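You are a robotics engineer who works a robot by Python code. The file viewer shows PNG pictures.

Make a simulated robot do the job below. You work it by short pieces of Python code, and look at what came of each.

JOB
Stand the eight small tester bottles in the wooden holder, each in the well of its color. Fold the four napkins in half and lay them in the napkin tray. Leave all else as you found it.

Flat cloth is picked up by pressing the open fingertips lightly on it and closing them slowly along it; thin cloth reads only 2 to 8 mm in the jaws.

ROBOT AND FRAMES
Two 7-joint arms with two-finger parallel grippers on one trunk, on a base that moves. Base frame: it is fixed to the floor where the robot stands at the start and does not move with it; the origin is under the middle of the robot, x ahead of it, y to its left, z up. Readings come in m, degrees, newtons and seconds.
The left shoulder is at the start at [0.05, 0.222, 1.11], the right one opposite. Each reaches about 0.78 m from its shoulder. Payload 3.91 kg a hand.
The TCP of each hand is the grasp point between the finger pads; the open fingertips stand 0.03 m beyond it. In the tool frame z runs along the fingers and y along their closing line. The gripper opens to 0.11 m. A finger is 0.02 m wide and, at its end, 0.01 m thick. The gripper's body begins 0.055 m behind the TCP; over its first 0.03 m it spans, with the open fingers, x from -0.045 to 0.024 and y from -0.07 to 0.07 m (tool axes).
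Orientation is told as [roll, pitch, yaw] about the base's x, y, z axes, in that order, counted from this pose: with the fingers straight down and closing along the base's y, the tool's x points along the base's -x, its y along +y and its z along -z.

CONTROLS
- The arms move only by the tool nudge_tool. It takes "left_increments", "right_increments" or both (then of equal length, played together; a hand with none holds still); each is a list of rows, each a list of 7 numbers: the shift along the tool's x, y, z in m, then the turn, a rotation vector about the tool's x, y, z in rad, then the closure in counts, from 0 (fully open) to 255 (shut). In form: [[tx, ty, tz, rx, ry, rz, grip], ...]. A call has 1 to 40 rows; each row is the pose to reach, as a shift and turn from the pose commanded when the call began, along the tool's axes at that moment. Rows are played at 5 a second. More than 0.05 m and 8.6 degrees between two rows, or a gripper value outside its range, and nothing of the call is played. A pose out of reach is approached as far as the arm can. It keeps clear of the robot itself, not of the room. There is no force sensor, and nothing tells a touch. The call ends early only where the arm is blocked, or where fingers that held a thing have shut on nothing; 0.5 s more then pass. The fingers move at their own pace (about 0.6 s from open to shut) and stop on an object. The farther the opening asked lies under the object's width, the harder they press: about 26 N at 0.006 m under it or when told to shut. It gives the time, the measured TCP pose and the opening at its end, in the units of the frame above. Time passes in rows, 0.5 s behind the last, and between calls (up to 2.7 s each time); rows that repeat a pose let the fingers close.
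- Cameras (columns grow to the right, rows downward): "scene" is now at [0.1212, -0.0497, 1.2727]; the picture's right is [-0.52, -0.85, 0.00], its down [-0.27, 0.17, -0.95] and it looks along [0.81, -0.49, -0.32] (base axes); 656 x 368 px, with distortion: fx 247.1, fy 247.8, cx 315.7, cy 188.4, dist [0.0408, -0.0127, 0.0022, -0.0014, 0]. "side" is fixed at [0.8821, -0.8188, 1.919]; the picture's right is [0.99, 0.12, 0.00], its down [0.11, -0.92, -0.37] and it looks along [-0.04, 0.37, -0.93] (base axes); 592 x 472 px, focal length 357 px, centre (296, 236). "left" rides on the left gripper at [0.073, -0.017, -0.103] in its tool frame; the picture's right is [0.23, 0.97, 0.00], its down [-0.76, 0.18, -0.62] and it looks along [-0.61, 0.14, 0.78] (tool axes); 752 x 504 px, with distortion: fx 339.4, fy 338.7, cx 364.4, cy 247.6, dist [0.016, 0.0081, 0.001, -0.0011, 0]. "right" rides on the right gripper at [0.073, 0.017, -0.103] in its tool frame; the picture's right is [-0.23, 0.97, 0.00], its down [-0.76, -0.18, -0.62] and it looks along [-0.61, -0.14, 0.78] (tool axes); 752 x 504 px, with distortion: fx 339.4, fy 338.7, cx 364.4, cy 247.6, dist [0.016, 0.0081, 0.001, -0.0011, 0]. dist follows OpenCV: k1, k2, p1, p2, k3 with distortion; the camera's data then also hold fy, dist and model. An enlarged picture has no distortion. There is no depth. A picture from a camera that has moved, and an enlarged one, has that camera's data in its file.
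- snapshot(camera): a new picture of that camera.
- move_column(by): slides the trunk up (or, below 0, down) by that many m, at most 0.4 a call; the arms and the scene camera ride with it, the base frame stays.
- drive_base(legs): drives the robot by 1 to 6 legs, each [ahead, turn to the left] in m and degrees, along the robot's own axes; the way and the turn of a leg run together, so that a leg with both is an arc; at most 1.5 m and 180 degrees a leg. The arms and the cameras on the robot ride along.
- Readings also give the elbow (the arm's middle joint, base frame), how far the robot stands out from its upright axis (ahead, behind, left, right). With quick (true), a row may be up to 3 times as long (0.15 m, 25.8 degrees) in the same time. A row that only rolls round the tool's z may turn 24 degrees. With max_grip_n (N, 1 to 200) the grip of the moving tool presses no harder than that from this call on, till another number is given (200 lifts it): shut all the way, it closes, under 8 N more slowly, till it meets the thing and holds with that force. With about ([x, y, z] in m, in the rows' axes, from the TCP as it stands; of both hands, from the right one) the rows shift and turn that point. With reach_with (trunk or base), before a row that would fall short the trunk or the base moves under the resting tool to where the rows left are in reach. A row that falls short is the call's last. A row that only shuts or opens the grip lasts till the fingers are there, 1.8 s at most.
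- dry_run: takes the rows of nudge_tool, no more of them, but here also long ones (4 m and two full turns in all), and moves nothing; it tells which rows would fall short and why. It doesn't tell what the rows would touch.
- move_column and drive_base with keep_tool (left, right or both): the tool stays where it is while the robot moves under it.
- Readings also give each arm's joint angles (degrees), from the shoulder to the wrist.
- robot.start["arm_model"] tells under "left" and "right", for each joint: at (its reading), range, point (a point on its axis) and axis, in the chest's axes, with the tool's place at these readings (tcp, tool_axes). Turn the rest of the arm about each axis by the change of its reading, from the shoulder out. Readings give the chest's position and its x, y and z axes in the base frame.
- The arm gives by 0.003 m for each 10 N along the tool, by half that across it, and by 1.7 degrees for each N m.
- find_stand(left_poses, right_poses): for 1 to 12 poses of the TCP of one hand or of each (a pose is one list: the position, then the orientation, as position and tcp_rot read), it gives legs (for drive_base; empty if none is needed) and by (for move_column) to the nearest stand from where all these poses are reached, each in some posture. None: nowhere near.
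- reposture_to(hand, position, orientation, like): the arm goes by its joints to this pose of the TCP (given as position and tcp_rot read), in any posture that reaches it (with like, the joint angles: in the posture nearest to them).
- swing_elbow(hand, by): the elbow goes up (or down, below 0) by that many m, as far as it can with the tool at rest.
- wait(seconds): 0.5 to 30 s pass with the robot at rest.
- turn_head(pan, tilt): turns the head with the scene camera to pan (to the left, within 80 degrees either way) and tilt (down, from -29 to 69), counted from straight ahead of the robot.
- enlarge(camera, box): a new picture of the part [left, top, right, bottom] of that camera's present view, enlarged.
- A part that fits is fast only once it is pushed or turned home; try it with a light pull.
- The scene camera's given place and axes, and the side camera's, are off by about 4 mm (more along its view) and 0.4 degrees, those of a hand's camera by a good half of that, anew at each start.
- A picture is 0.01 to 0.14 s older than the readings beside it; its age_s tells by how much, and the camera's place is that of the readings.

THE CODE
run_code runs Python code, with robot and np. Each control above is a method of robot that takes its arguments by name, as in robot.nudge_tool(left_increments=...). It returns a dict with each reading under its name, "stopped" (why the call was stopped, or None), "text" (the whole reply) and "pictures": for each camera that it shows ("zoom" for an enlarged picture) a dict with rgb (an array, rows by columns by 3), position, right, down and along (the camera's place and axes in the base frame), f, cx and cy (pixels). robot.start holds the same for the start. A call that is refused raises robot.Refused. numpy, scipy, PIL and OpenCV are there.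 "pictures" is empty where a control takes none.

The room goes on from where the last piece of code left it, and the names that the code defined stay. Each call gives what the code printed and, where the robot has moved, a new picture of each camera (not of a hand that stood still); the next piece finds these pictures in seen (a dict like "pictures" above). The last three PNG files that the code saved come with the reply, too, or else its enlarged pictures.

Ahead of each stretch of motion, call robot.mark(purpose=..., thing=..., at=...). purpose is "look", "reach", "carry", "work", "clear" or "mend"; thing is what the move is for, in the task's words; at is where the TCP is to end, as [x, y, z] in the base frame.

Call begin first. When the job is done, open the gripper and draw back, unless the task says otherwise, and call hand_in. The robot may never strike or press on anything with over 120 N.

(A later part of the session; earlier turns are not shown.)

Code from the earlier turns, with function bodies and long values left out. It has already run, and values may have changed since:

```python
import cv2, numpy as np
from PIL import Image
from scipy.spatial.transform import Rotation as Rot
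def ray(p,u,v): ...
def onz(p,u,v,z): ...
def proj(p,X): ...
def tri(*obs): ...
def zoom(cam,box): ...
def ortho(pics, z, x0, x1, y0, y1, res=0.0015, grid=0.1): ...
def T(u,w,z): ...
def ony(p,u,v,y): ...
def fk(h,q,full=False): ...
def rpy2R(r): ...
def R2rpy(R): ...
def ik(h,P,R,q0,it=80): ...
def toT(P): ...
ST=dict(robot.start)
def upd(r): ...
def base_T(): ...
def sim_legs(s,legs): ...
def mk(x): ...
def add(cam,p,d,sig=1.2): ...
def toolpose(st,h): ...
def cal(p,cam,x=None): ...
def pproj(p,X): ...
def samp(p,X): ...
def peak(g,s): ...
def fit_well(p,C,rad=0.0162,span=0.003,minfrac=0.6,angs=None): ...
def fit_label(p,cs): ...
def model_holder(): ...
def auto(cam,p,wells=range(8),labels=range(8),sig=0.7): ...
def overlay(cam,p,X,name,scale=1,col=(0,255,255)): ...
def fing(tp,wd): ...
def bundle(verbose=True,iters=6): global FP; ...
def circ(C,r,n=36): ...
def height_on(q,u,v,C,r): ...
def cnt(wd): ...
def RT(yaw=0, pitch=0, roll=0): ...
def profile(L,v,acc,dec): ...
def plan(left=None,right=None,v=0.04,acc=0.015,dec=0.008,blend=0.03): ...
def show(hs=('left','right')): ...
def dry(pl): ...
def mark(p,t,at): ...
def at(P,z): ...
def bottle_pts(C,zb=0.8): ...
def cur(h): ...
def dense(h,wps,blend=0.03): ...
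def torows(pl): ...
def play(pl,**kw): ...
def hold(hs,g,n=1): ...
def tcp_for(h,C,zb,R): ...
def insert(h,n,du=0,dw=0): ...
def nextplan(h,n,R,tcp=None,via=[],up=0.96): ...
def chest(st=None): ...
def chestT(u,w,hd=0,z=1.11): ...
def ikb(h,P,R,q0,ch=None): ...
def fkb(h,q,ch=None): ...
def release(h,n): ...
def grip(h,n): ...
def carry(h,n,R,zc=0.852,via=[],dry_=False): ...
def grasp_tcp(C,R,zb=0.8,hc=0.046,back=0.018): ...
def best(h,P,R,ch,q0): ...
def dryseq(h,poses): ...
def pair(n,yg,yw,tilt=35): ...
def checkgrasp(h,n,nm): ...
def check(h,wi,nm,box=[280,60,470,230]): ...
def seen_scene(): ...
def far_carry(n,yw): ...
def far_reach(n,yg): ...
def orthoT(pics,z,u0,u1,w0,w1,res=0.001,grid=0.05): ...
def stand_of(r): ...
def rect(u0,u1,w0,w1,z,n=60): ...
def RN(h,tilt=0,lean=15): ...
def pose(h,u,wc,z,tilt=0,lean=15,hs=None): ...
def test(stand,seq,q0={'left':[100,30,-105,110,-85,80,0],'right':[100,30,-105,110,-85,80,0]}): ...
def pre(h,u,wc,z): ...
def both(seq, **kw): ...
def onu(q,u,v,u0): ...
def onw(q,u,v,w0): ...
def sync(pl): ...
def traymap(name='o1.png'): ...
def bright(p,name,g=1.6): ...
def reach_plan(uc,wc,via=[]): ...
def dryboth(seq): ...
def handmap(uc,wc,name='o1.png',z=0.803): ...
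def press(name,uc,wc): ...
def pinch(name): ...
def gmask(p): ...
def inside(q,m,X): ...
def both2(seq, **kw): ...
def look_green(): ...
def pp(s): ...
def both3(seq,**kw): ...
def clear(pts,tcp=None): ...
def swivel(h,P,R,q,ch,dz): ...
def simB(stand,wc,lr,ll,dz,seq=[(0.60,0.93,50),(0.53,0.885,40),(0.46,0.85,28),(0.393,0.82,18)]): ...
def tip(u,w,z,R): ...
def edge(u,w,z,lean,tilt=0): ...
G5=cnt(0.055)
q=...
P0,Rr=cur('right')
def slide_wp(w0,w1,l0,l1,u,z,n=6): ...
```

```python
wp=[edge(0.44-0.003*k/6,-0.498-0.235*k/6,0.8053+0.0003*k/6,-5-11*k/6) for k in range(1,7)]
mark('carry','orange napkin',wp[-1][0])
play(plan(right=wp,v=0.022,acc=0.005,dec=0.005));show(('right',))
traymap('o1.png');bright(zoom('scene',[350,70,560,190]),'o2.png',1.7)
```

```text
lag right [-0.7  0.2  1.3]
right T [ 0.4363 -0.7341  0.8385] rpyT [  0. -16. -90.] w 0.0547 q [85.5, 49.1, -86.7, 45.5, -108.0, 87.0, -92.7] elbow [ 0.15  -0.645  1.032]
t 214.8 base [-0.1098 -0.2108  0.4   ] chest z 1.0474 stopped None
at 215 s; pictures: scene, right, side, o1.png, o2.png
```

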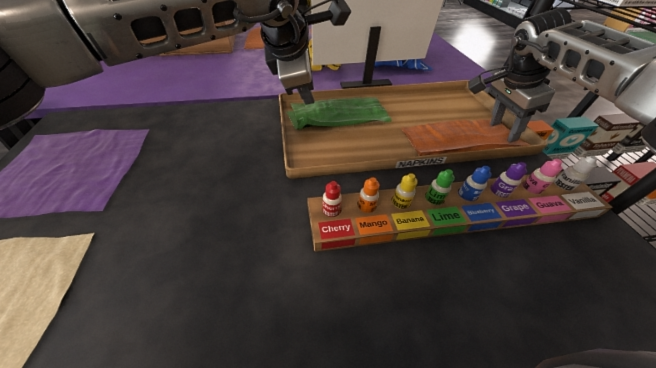

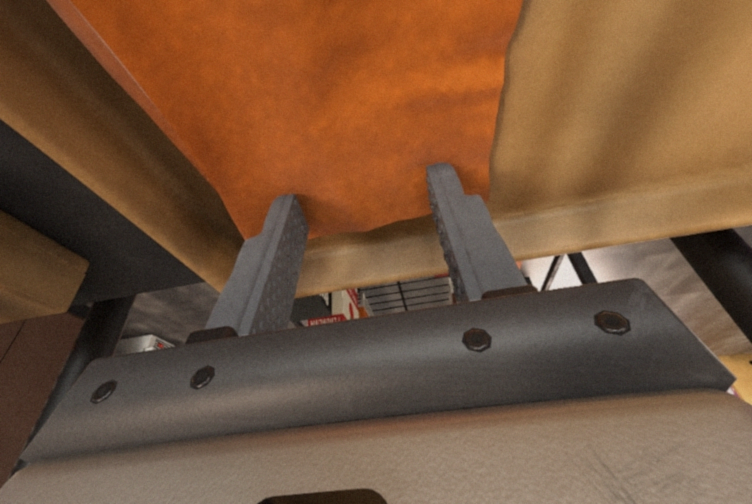

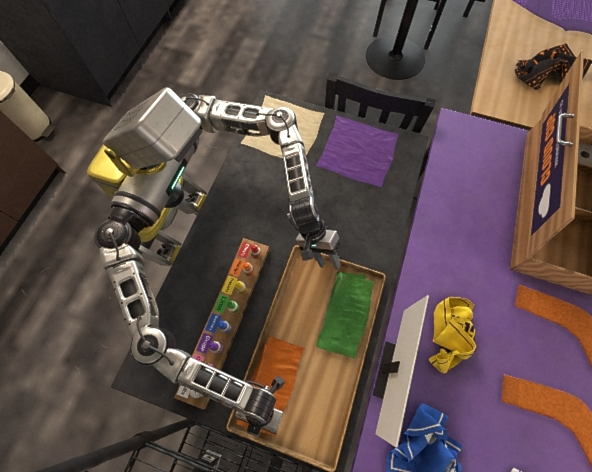

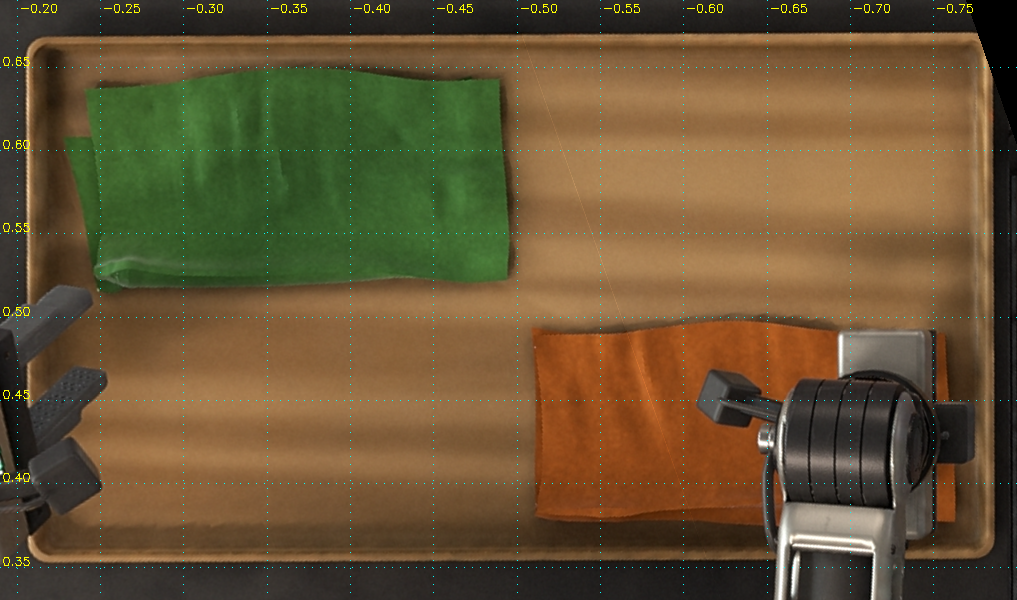

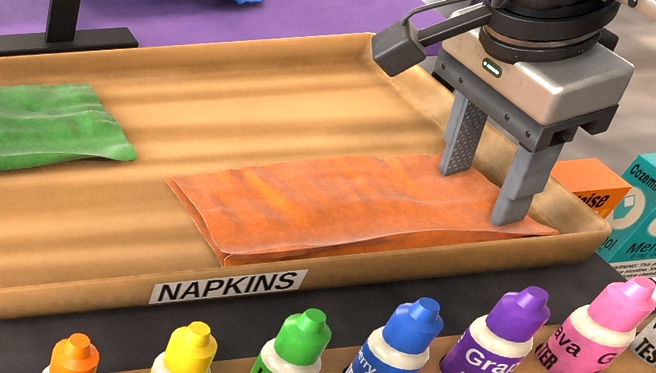

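```python
def lp(u,w,z,tilt=20,lean=15): return pose('left',u,w,z,tilt,lean,0)
mark('mend','green napkin: take the tuck at its fold',lp(0.5345,-0.263,0.8232)[0])
g36=cnt(0.036)
pl=plan(left=[lp(0.518,-0.255,0.868)+(g36,),lp(0.5345,-0.263,0.8232)+(g36,)],
        right=[edge(0.437,-0.725,0.85,-16)+(G5,),tip(0.565,-0.51,0.885,RT(-20,40))+(cnt(0.06),)],v=0.034,acc=0.012,dec=0.005,blend=0.03)
dry(pl);play(pl);show()
bright(zoom('left',[240,90,500,265]),'o1.png',1.4);bright(zoom('side',[322,258,387,310]),'o3.png',1.4);bright(zoom('scene',[270,85,360,140]),'o2.png',1.8)
```

```text
dry {'left': 18, 'right': 18} every row is in reach
  lag left [-0.4 -0.5  0.1]
  lag right [ 0.1 -0.1 -0.3]
left T [ 0.5242 -0.2557  0.8505] rpyT [-20.7  13.9  84.7] w 0.0369 q [87.0, -4.2, -89.3, 37.9, -94.5, 63.5, -50.5] elbow [ 0.233 -0.03   1.033]
right T [ 0.5469 -0.5035  0.9077] rpyT [  0.1 -39.8 -20. ] w 0.0577 q [91.8, 39.6, -92.0, 73.5, -122.5, 67.5, -118.9] elbow [ 0.183 -0.607  1.055]
t 218.7 base [-0.1098 -0.2108  0.4   ] chest z 1.0483 stopped None
at 219 s; pictures: scene, right, left, side, o1.png, o3.png, o2.png
```

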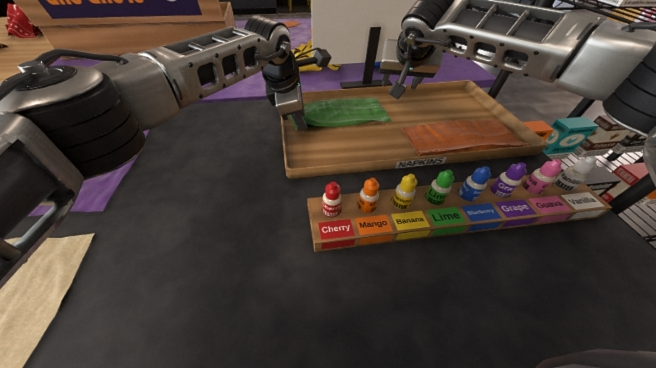

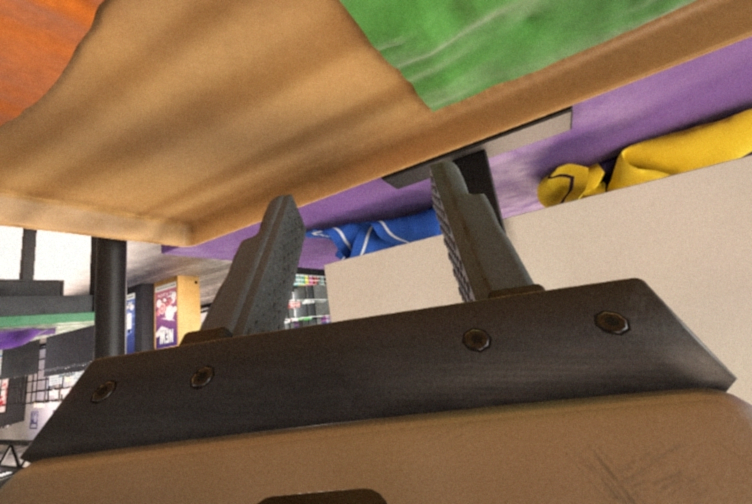

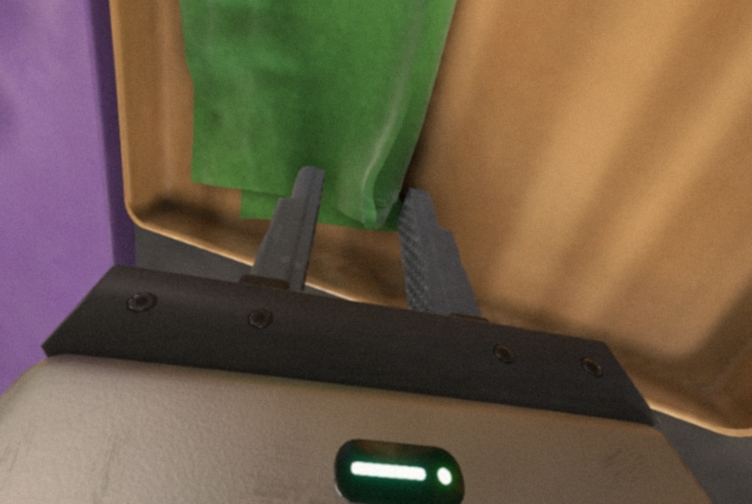

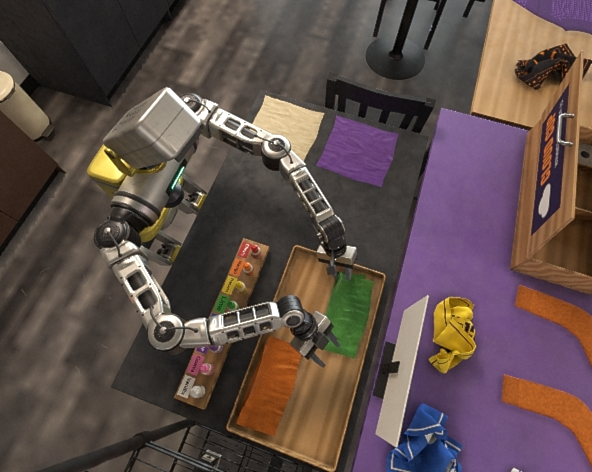

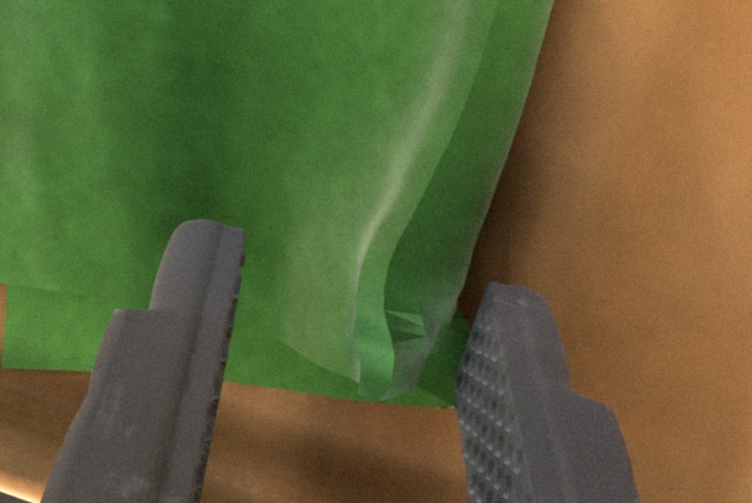

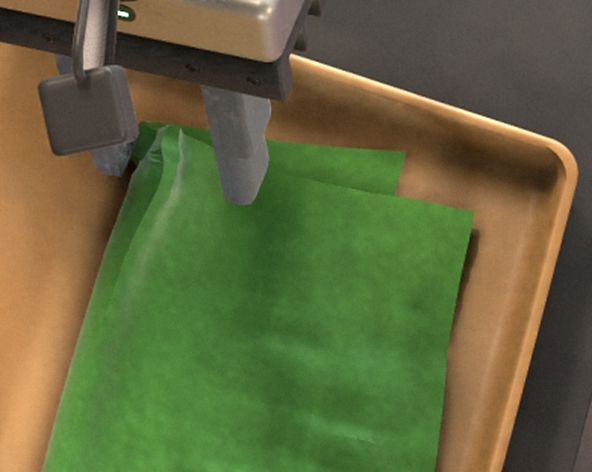

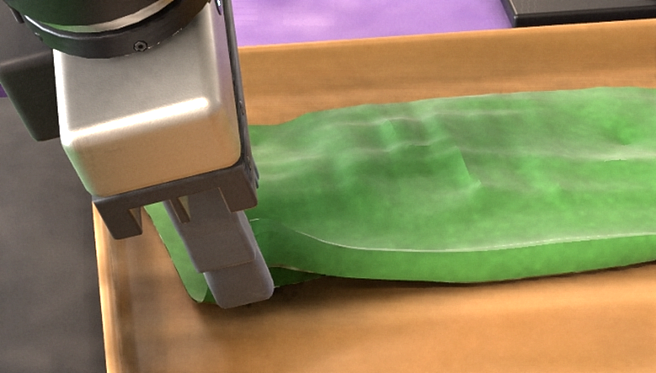

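```python
mark('mend','green napkin: even out the two layers',lp(0.522,-0.26,0.868)[0])
play({'left':[(cur('left')[0],cur('left')[1],g) for g in (cnt(0.024),cnt(0.0135),255)]},max_grip_n=25);show(('left',))
if ST['left_width']>0.0008:
    play(plan(left=[lp(0.531,-0.262,0.848),lp(0.520,-0.259,0.868)],v=0.012,acc=0.005,dec=0.005));show(('left',))
look_green();bright(zoom('left',[160,20,500,248]),'o3.png',1.4)
```

```text
lag left [-0.3 -0.3 -0.1]
left T [ 0.5243 -0.2555  0.8503] rpyT [-20.7  13.9  84.7] w 0.002 q [87.0, -4.2, -89.3, 37.8, -94.5, 63.5, -50.5] elbow [ 0.233 -0.03   1.033]
t 220.1 base [-0.1098 -0.2108  0.4   ] chest z 1.0483 stopped None
  lag left [-0.1 -0.2  0.1]
left T [ 0.51   -0.2514  0.8953] rpyT [-20.7  13.9  84.7] w 0.002 q [91.6, 0.4, -88.6, 47.7, -94.0, 67.7, -44.9] elbow [ 0.236 -0.006  1.057]
t 222.0 base [-0.1098 -0.2108  0.4   ] chest z 1.0483 stopped None
at 222 s; pictures: scene, left, side, o1.png, o2.png, o3.png
```

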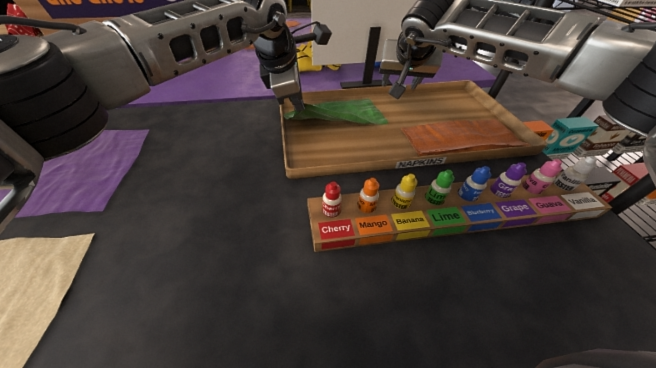

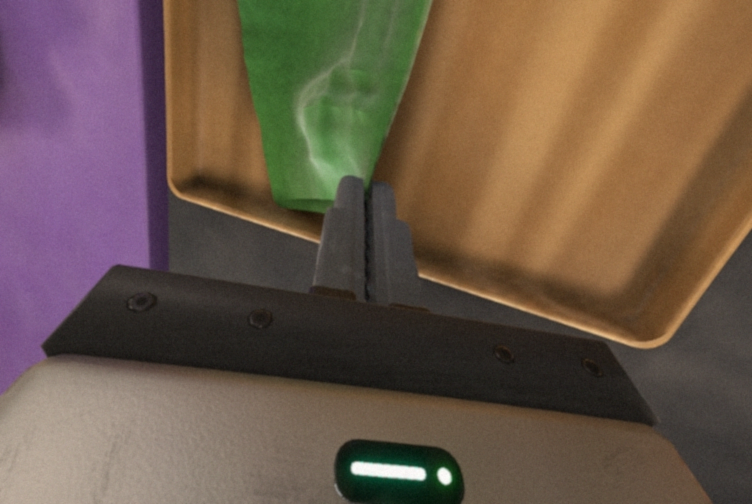

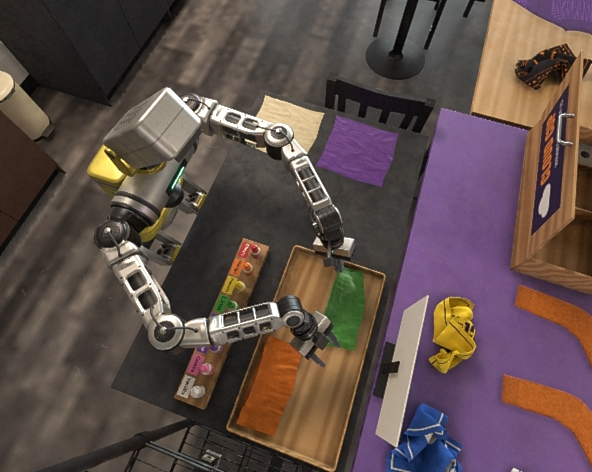

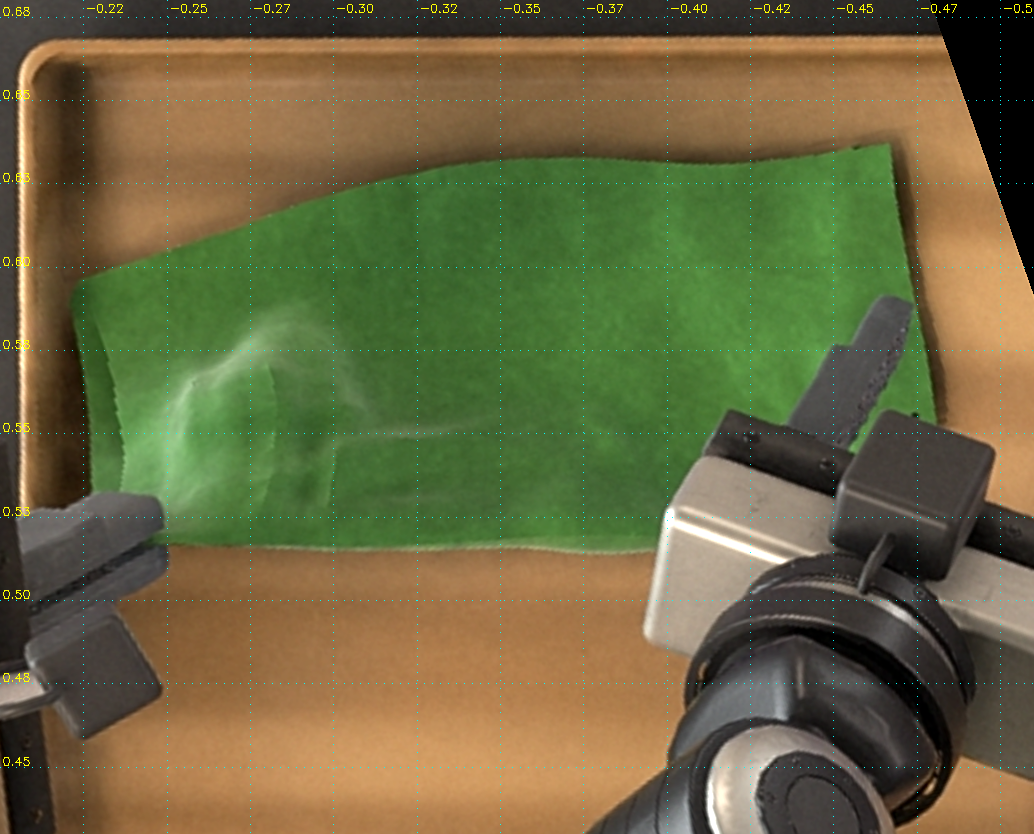

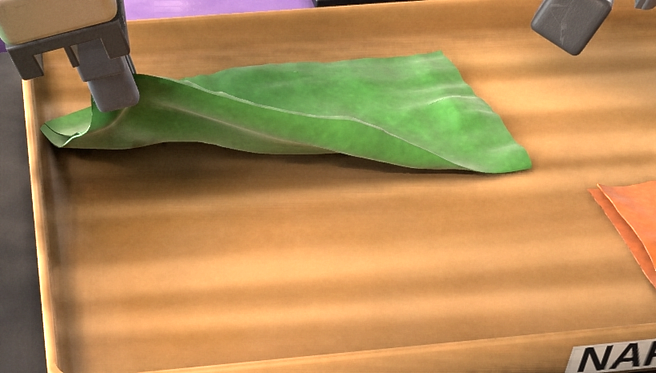

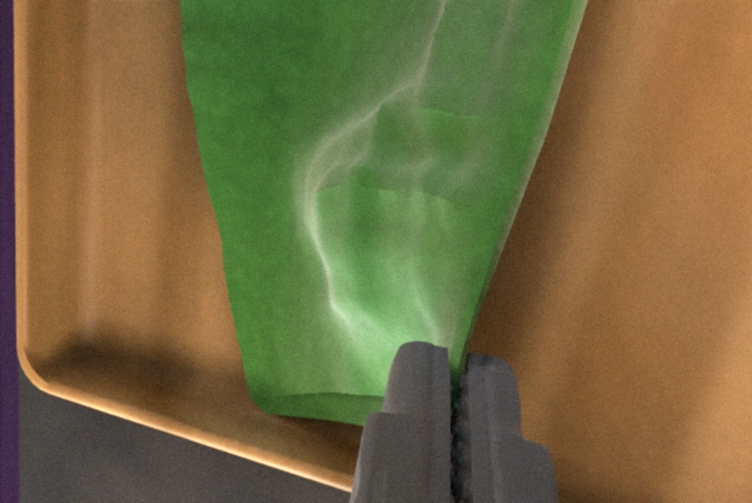

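```python
mark('mend','green napkin: lay the fold down',lp(0.478,-0.258,0.8215,32)[0])
play(plan(left=[lp(0.503,-0.259,0.856,24),lp(0.488,-0.258,0.836,29),lp(0.478,-0.258,0.8215,32)],v=0.012,acc=0.005,dec=0.004,blend=0.01));show(('left',))
look_green();bright(zoom('left',[160,20,500,248]),'o3.png',1.4)
```

```text
lag left [-0.1 -0.1  0. ]
left T [ 0.4626 -0.2503  0.8461] rpyT [-32.8  12.7  82. ] w 0.002 q [88.9, 11.6, -97.4, 78.4, -115.4, 56.9, -18.3] elbow [0.233 0.052 1.04 ]
t 224.1 base [-0.1098 -0.2108  0.4   ] chest z 1.0483 stopped None
at 224 s; pictures: scene, left, side, o1.png, o2.png, o3.png
```

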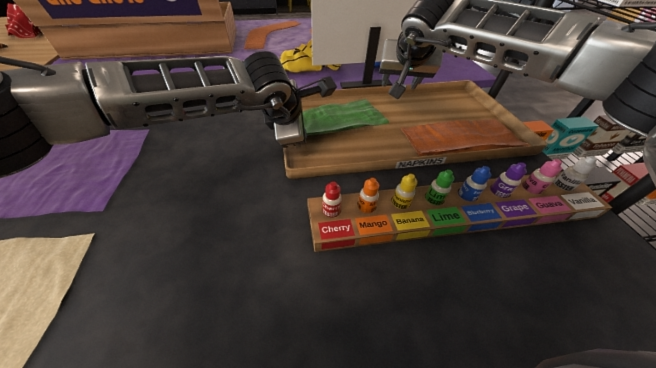

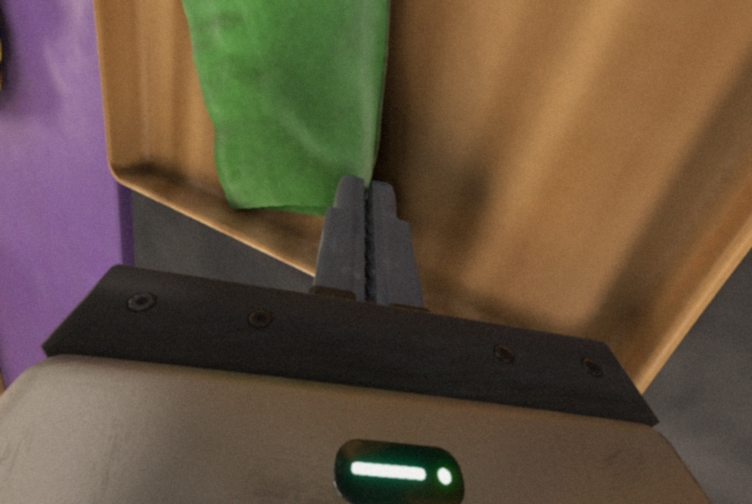

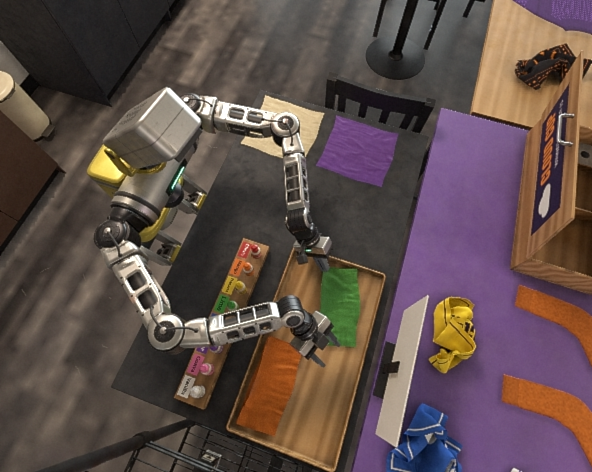

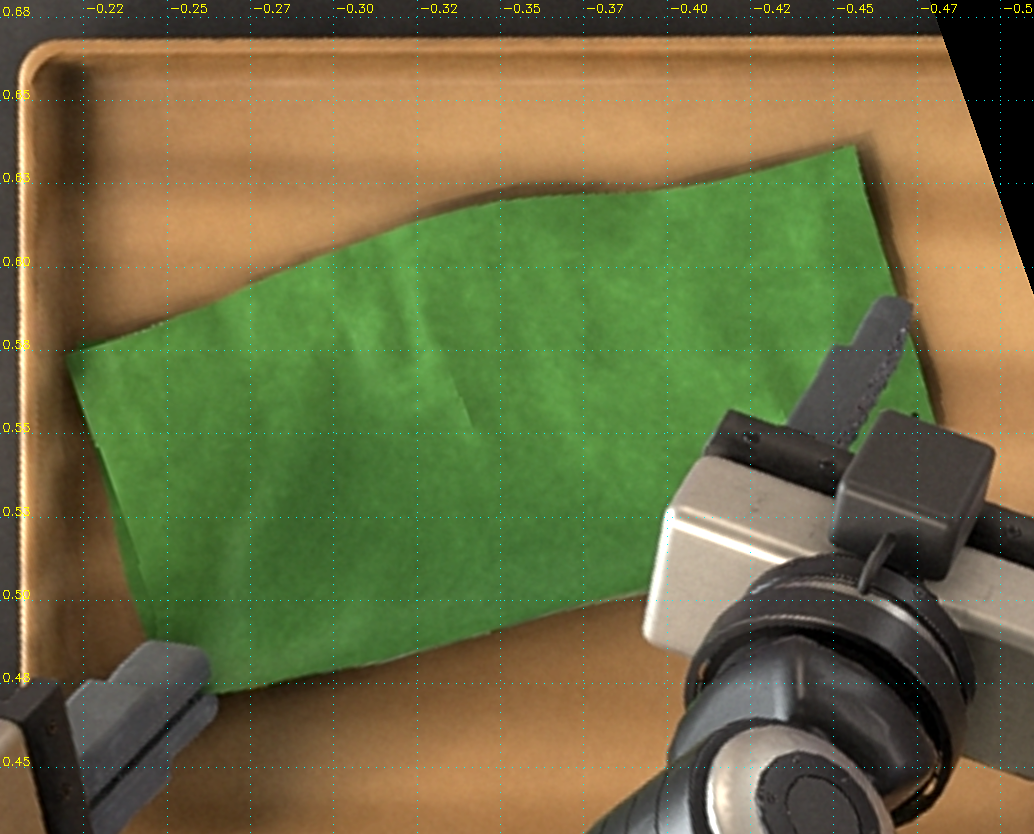

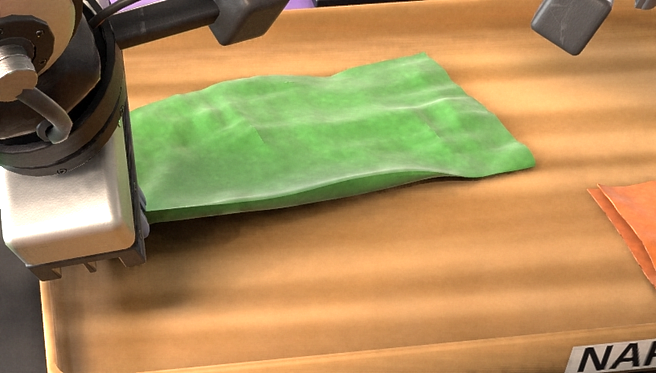

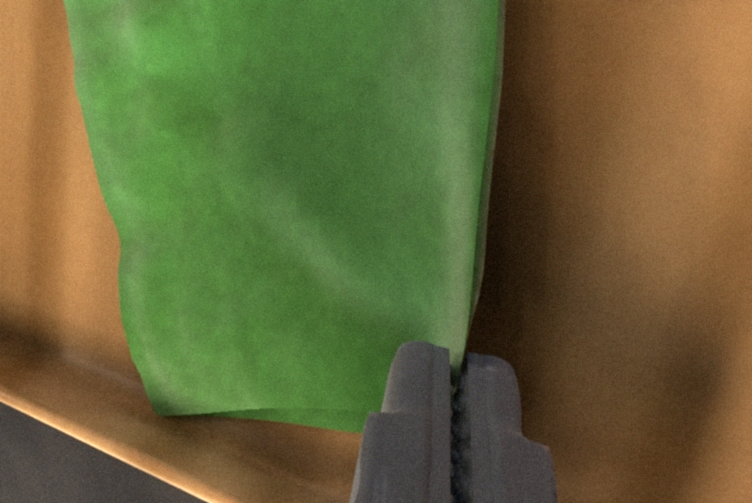

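```python
def edge2(u,w,z,yaw,tilt=40):
    R=RT(yaw,tilt);return T(u,w,z)-0.01*R[:,0]-0.03*R[:,2],R
G6=cnt(0.06)
mark('clear','green napkin',lp(0.42,-0.2,0.95,15)[0])
play(hold(['left'],cnt(0.018)))
play(plan(left=[lp(0.459,-0.252,0.85,32)+(cnt(0.024),),lp(0.42,-0.2,0.95,15)+(cnt(0.04),)],v=0.03,acc=0.006,dec=0.008,blend=0.02))
look_green()
p=robot.snapshot(camera='right')['pictures']['right'];bright(p,'o3.png',1.3)
```

```text
lag left [ 0.  -0.1 -0.2]
  lag left [-0.2 -0.3  0. ]
at 227 s; pictures: scene, left, side, o1.png, o2.png, o3.png
```

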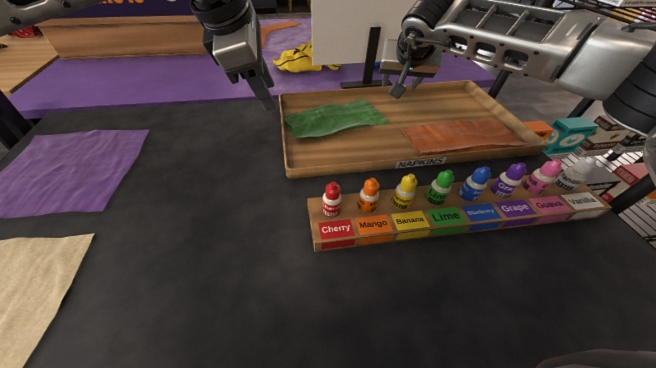

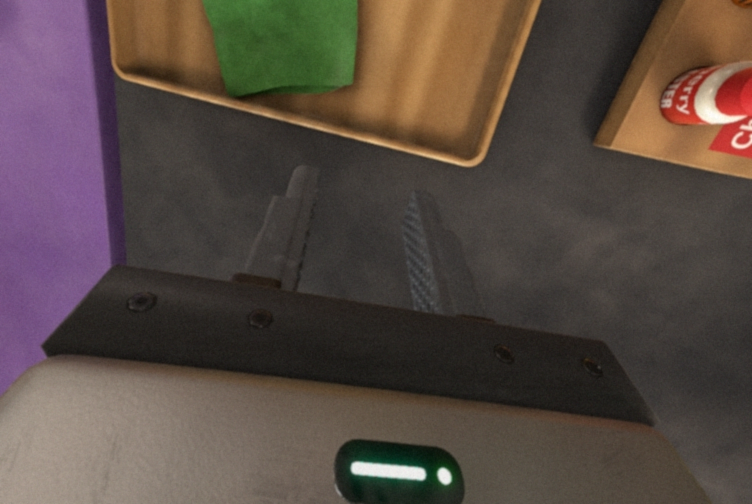

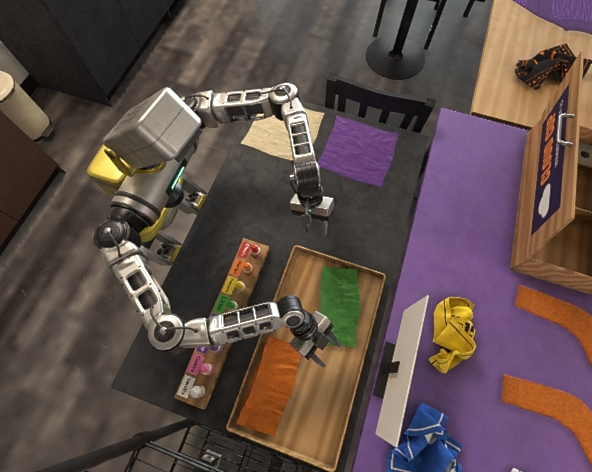

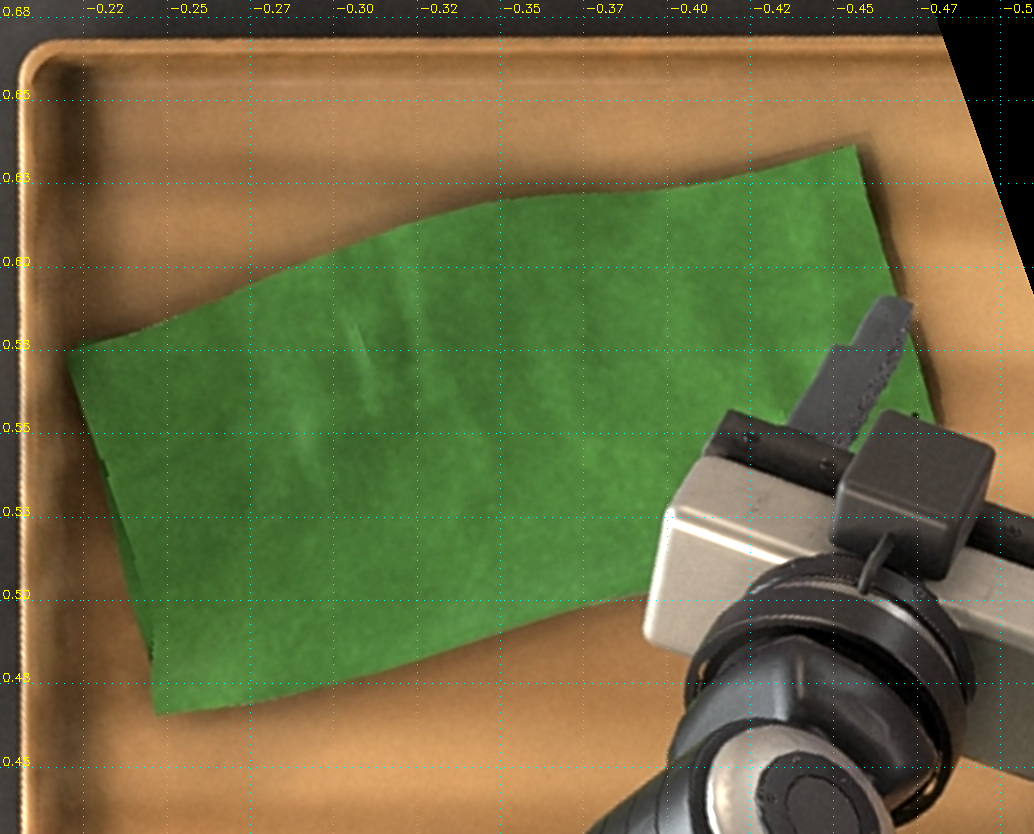

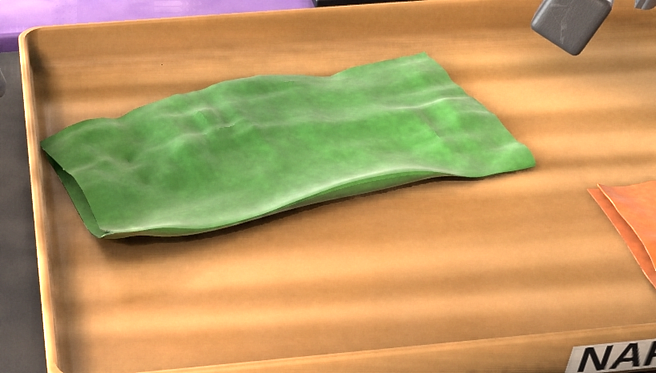

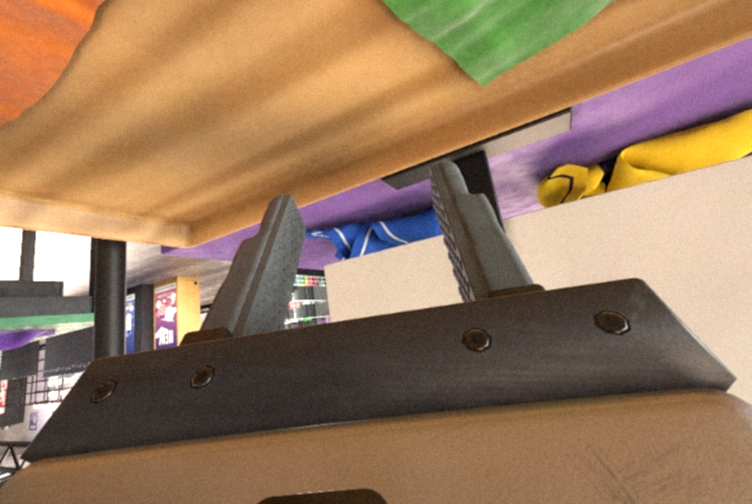

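```python
c0=np.array([0.5636,-0.4194]);c1=np.array([0.582,-0.706]);ZG=0.8052
def gs(k): 
    f=min(1,k/0.6);c=c0+(c1-c0)*np.array([f,k]);return edge2(c[0],c[1],ZG,-10-14.5*f)
q=np.array(ST['right_joint angles'],float)
for k in (0,0.3,0.6,0.8,1):
    P,R=gs(k);q,e=ikb('right',P,R,q);pts_=fkb('right',q)[2]
    print(q.round(0),round(e,4),'elbow',toT(pts_[3]).round(3),'wrist',toT(pts_[5]).round(3),'clear',round(clear(pts_),3),'cam',toT(P+R@[0.073,0.017,-0.103]).round(3))
P0,Rr=cur('right')
print(robot.dry_run(right_increments=[[float(x) for x in np.r_[Rr.T@(P-P0),Rot.from_matrix(Rr.T@R).as_rotvec()]]+[int(G6)] for P,R in [gs(k) for k in (0,0.3,0.6,0.8,1)]])['text'])
mark('reach','green napkin',gs(0)[0])
play(plan(right=[edge2(c0[0],c0[1],0.848,-10)+(G6,),gs(0)+(G6,)],v=0.03,acc=0.012,dec=0.003,blend=0.03));show(('right',))
bright(zoom('right',[200,80,520,290]),'o1.png',1.3);bright(zoom('scene',[280,80,440,170]),'o2.png',1.7)
```

```text
[  85.   31.  -95.   72. -128.   59. -116.] 0.0 elbow [ 0.205 -0.569  1.023] wrist [ 0.432 -0.396  0.98 ] clear 0.197 cam [ 0.435 -0.379  0.867]
[  85.   37.  -94.   67. -126.   57. -119.] 0.0001 elbow [ 0.19  -0.595  1.024] wrist [ 0.445 -0.466  0.98 ] clear 0.173 cam [ 0.45  -0.449  0.867]
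[  84.   39.  -94.   57. -122.   54. -125.] 0.0 elbow [ 0.183 -0.605  1.023] wrist [ 0.46  -0.536  0.98 ] clear 0.163 cam [ 0.467 -0.52   0.867]
[  83.   42.  -92.   50. -117.   50. -135.] 0.0002 elbow [ 0.175 -0.615  1.021] wrist [ 0.46  -0.593  0.98 ] clear 0.154 cam [ 0.467 -0.578  0.867]
[  82.   41.  -89.   37. -109.   46. -150.] 0.0 elbow [ 0.176 -0.613  1.017] wrist [ 0.46 -0.65  0.98] clear 0.125 cam [ 0.467 -0.635  0.867]
every row is in reach
  lag right [0.4 0.8 1.7]
right T [ 0.5525 -0.4166  0.8363] rpyT [  0.1 -39.9 -10.3] w 0.0577 q [84.8, 30.8, -94.2, 71.5, -127.5, 59.8, -116.3] elbow [ 0.205 -0.568  1.023]
t 229.6 base [-0.1098 -0.2108  0.4   ] chest z 1.0483 stopped None
at 230 s; pictures: scene, right, side, o1.png, o2.png
```

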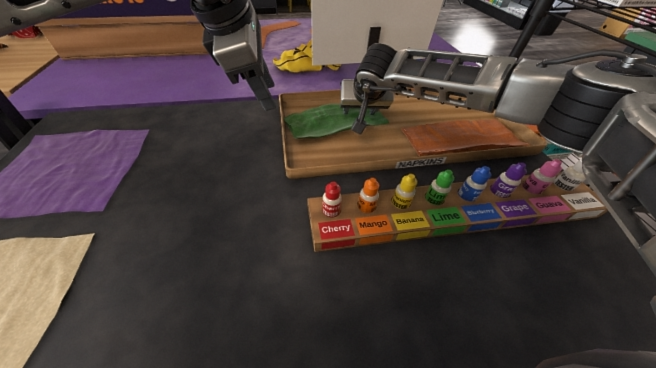

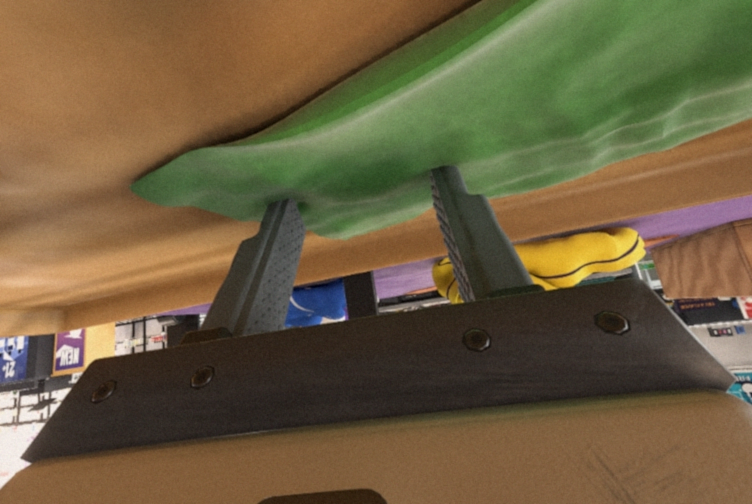

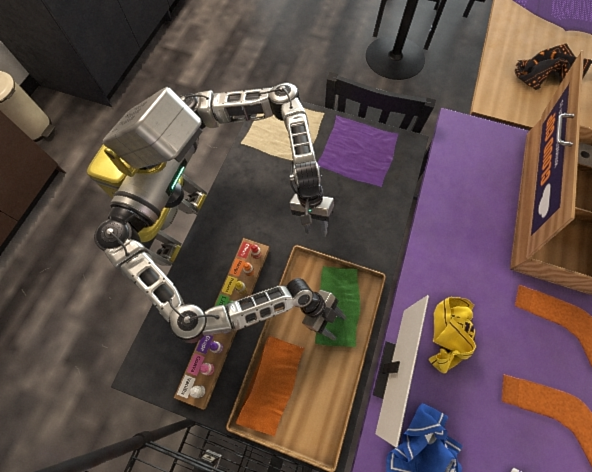

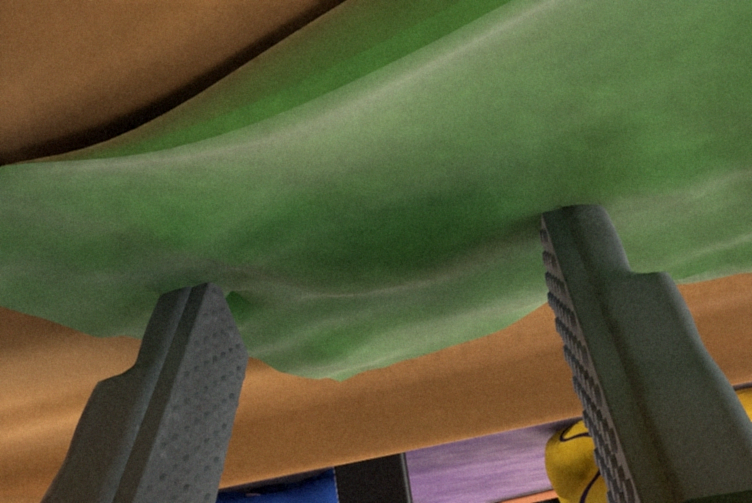

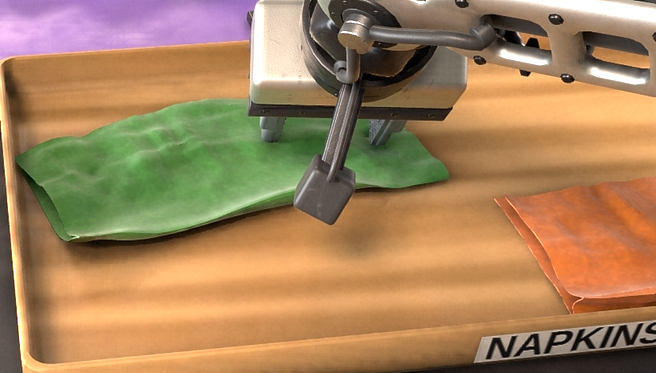

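```python
ZG=0.8055
mark('carry','green napkin',gs(1)[0])
play(plan(right=[gs(k) for k in (0.05,0.15,0.3,0.45,0.6)],v=0.02,acc=0.004,dec=0.006));show(('right',))
traymap('o1.png');bright(zoom('scene',[300,70,520,180]),'o2.png',1.7)
```

```text
lag right [-0.6 -0.2  1.4]
right T [ 0.5709 -0.5867  0.8363] rpyT [ -0.1 -40.  -24.5] w 0.0593 q [84.0, 39.1, -92.8, 56.8, -122.4, 54.9, -125.0] elbow [ 0.182 -0.605  1.022]
t 232.9 base [-0.1098 -0.2108  0.4   ] chest z 1.0483 stopped None
at 233 s; pictures: scene, right, side, o1.png, o2.png
```

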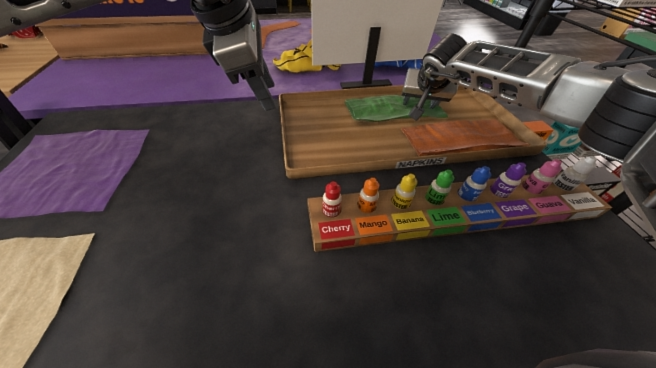

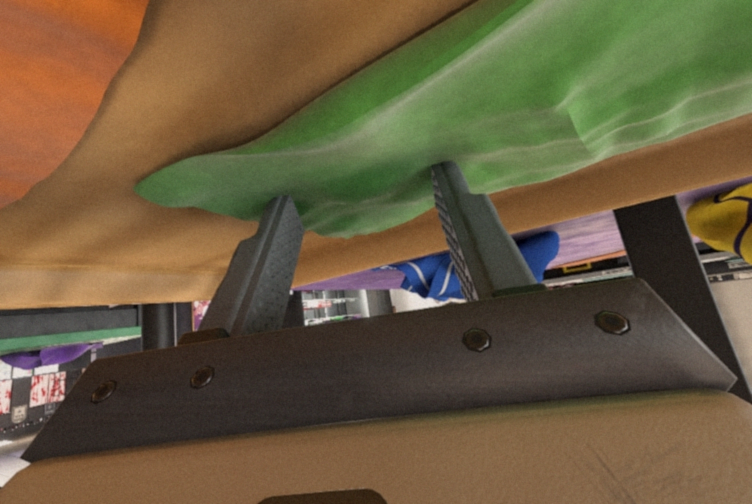

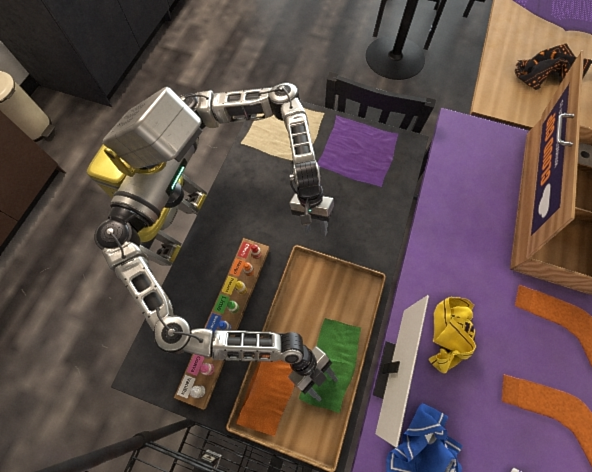

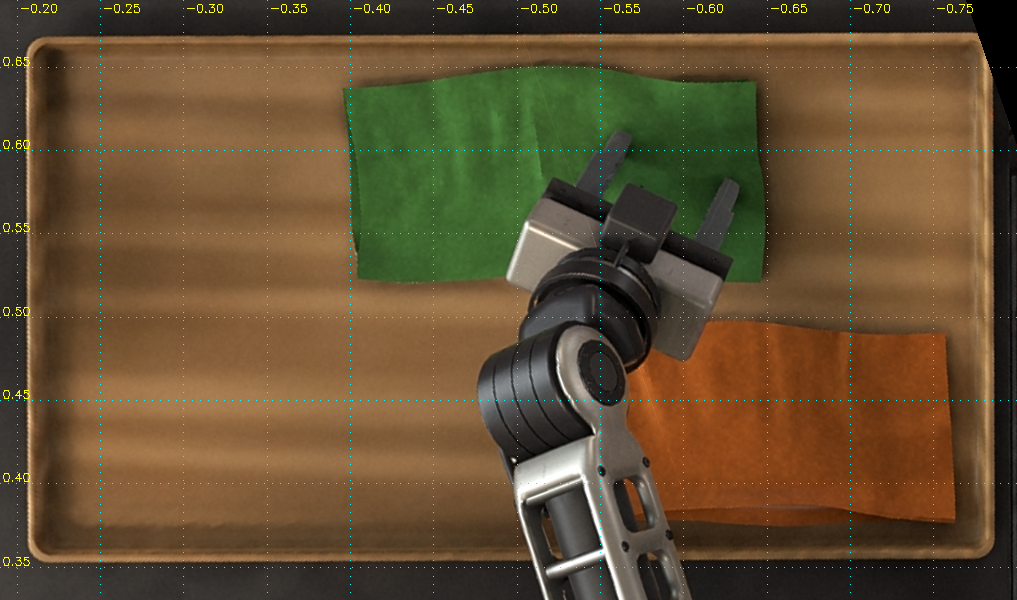

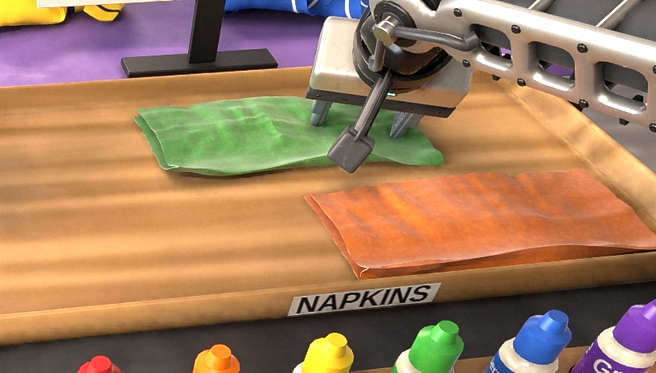

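```python
mark('carry','green napkin',edge2(0.581,-0.706,ZG,-25)[0])
play(plan(right=[edge2(0.5815,-0.65,ZG,-24.8),edge2(0.581,-0.706,ZG,-25)],v=0.02,acc=0.005,dec=0.005));show()
traymap('o1.png')
a=zoom('side',[235,85,415,230]);bright(a,'o3.png',1.2)
o,raw=orthoT([('side',a)],0.802,0.0,0.62,0.05,0.40,res=0.0006);Image.fromarray(o).save('o2.png')
```

```text
lag right [-0.3  0.1  1.3]
left T [ 0.4122 -0.1924  0.9779] rpyT [-15.6  14.4  86. ] w 0.041 q [100.9, 20.9, -85.4, 82.7, -87.0, 79.5, -29.2] elbow [0.218 0.1   1.104]
right T [ 0.5702 -0.701   0.8362] rpyT [  0.  -40.1 -25.1] w 0.0591 q [82.0, 41.5, -88.4, 38.3, -110.3, 46.8, -149.1] elbow [ 0.175 -0.615  1.016]
t 235.5 base [-0.1098 -0.2108  0.4   ] chest z 1.0483 stopped None
at 235 s; pictures: scene, right, side, o1.png, o3.png, o2.png
```

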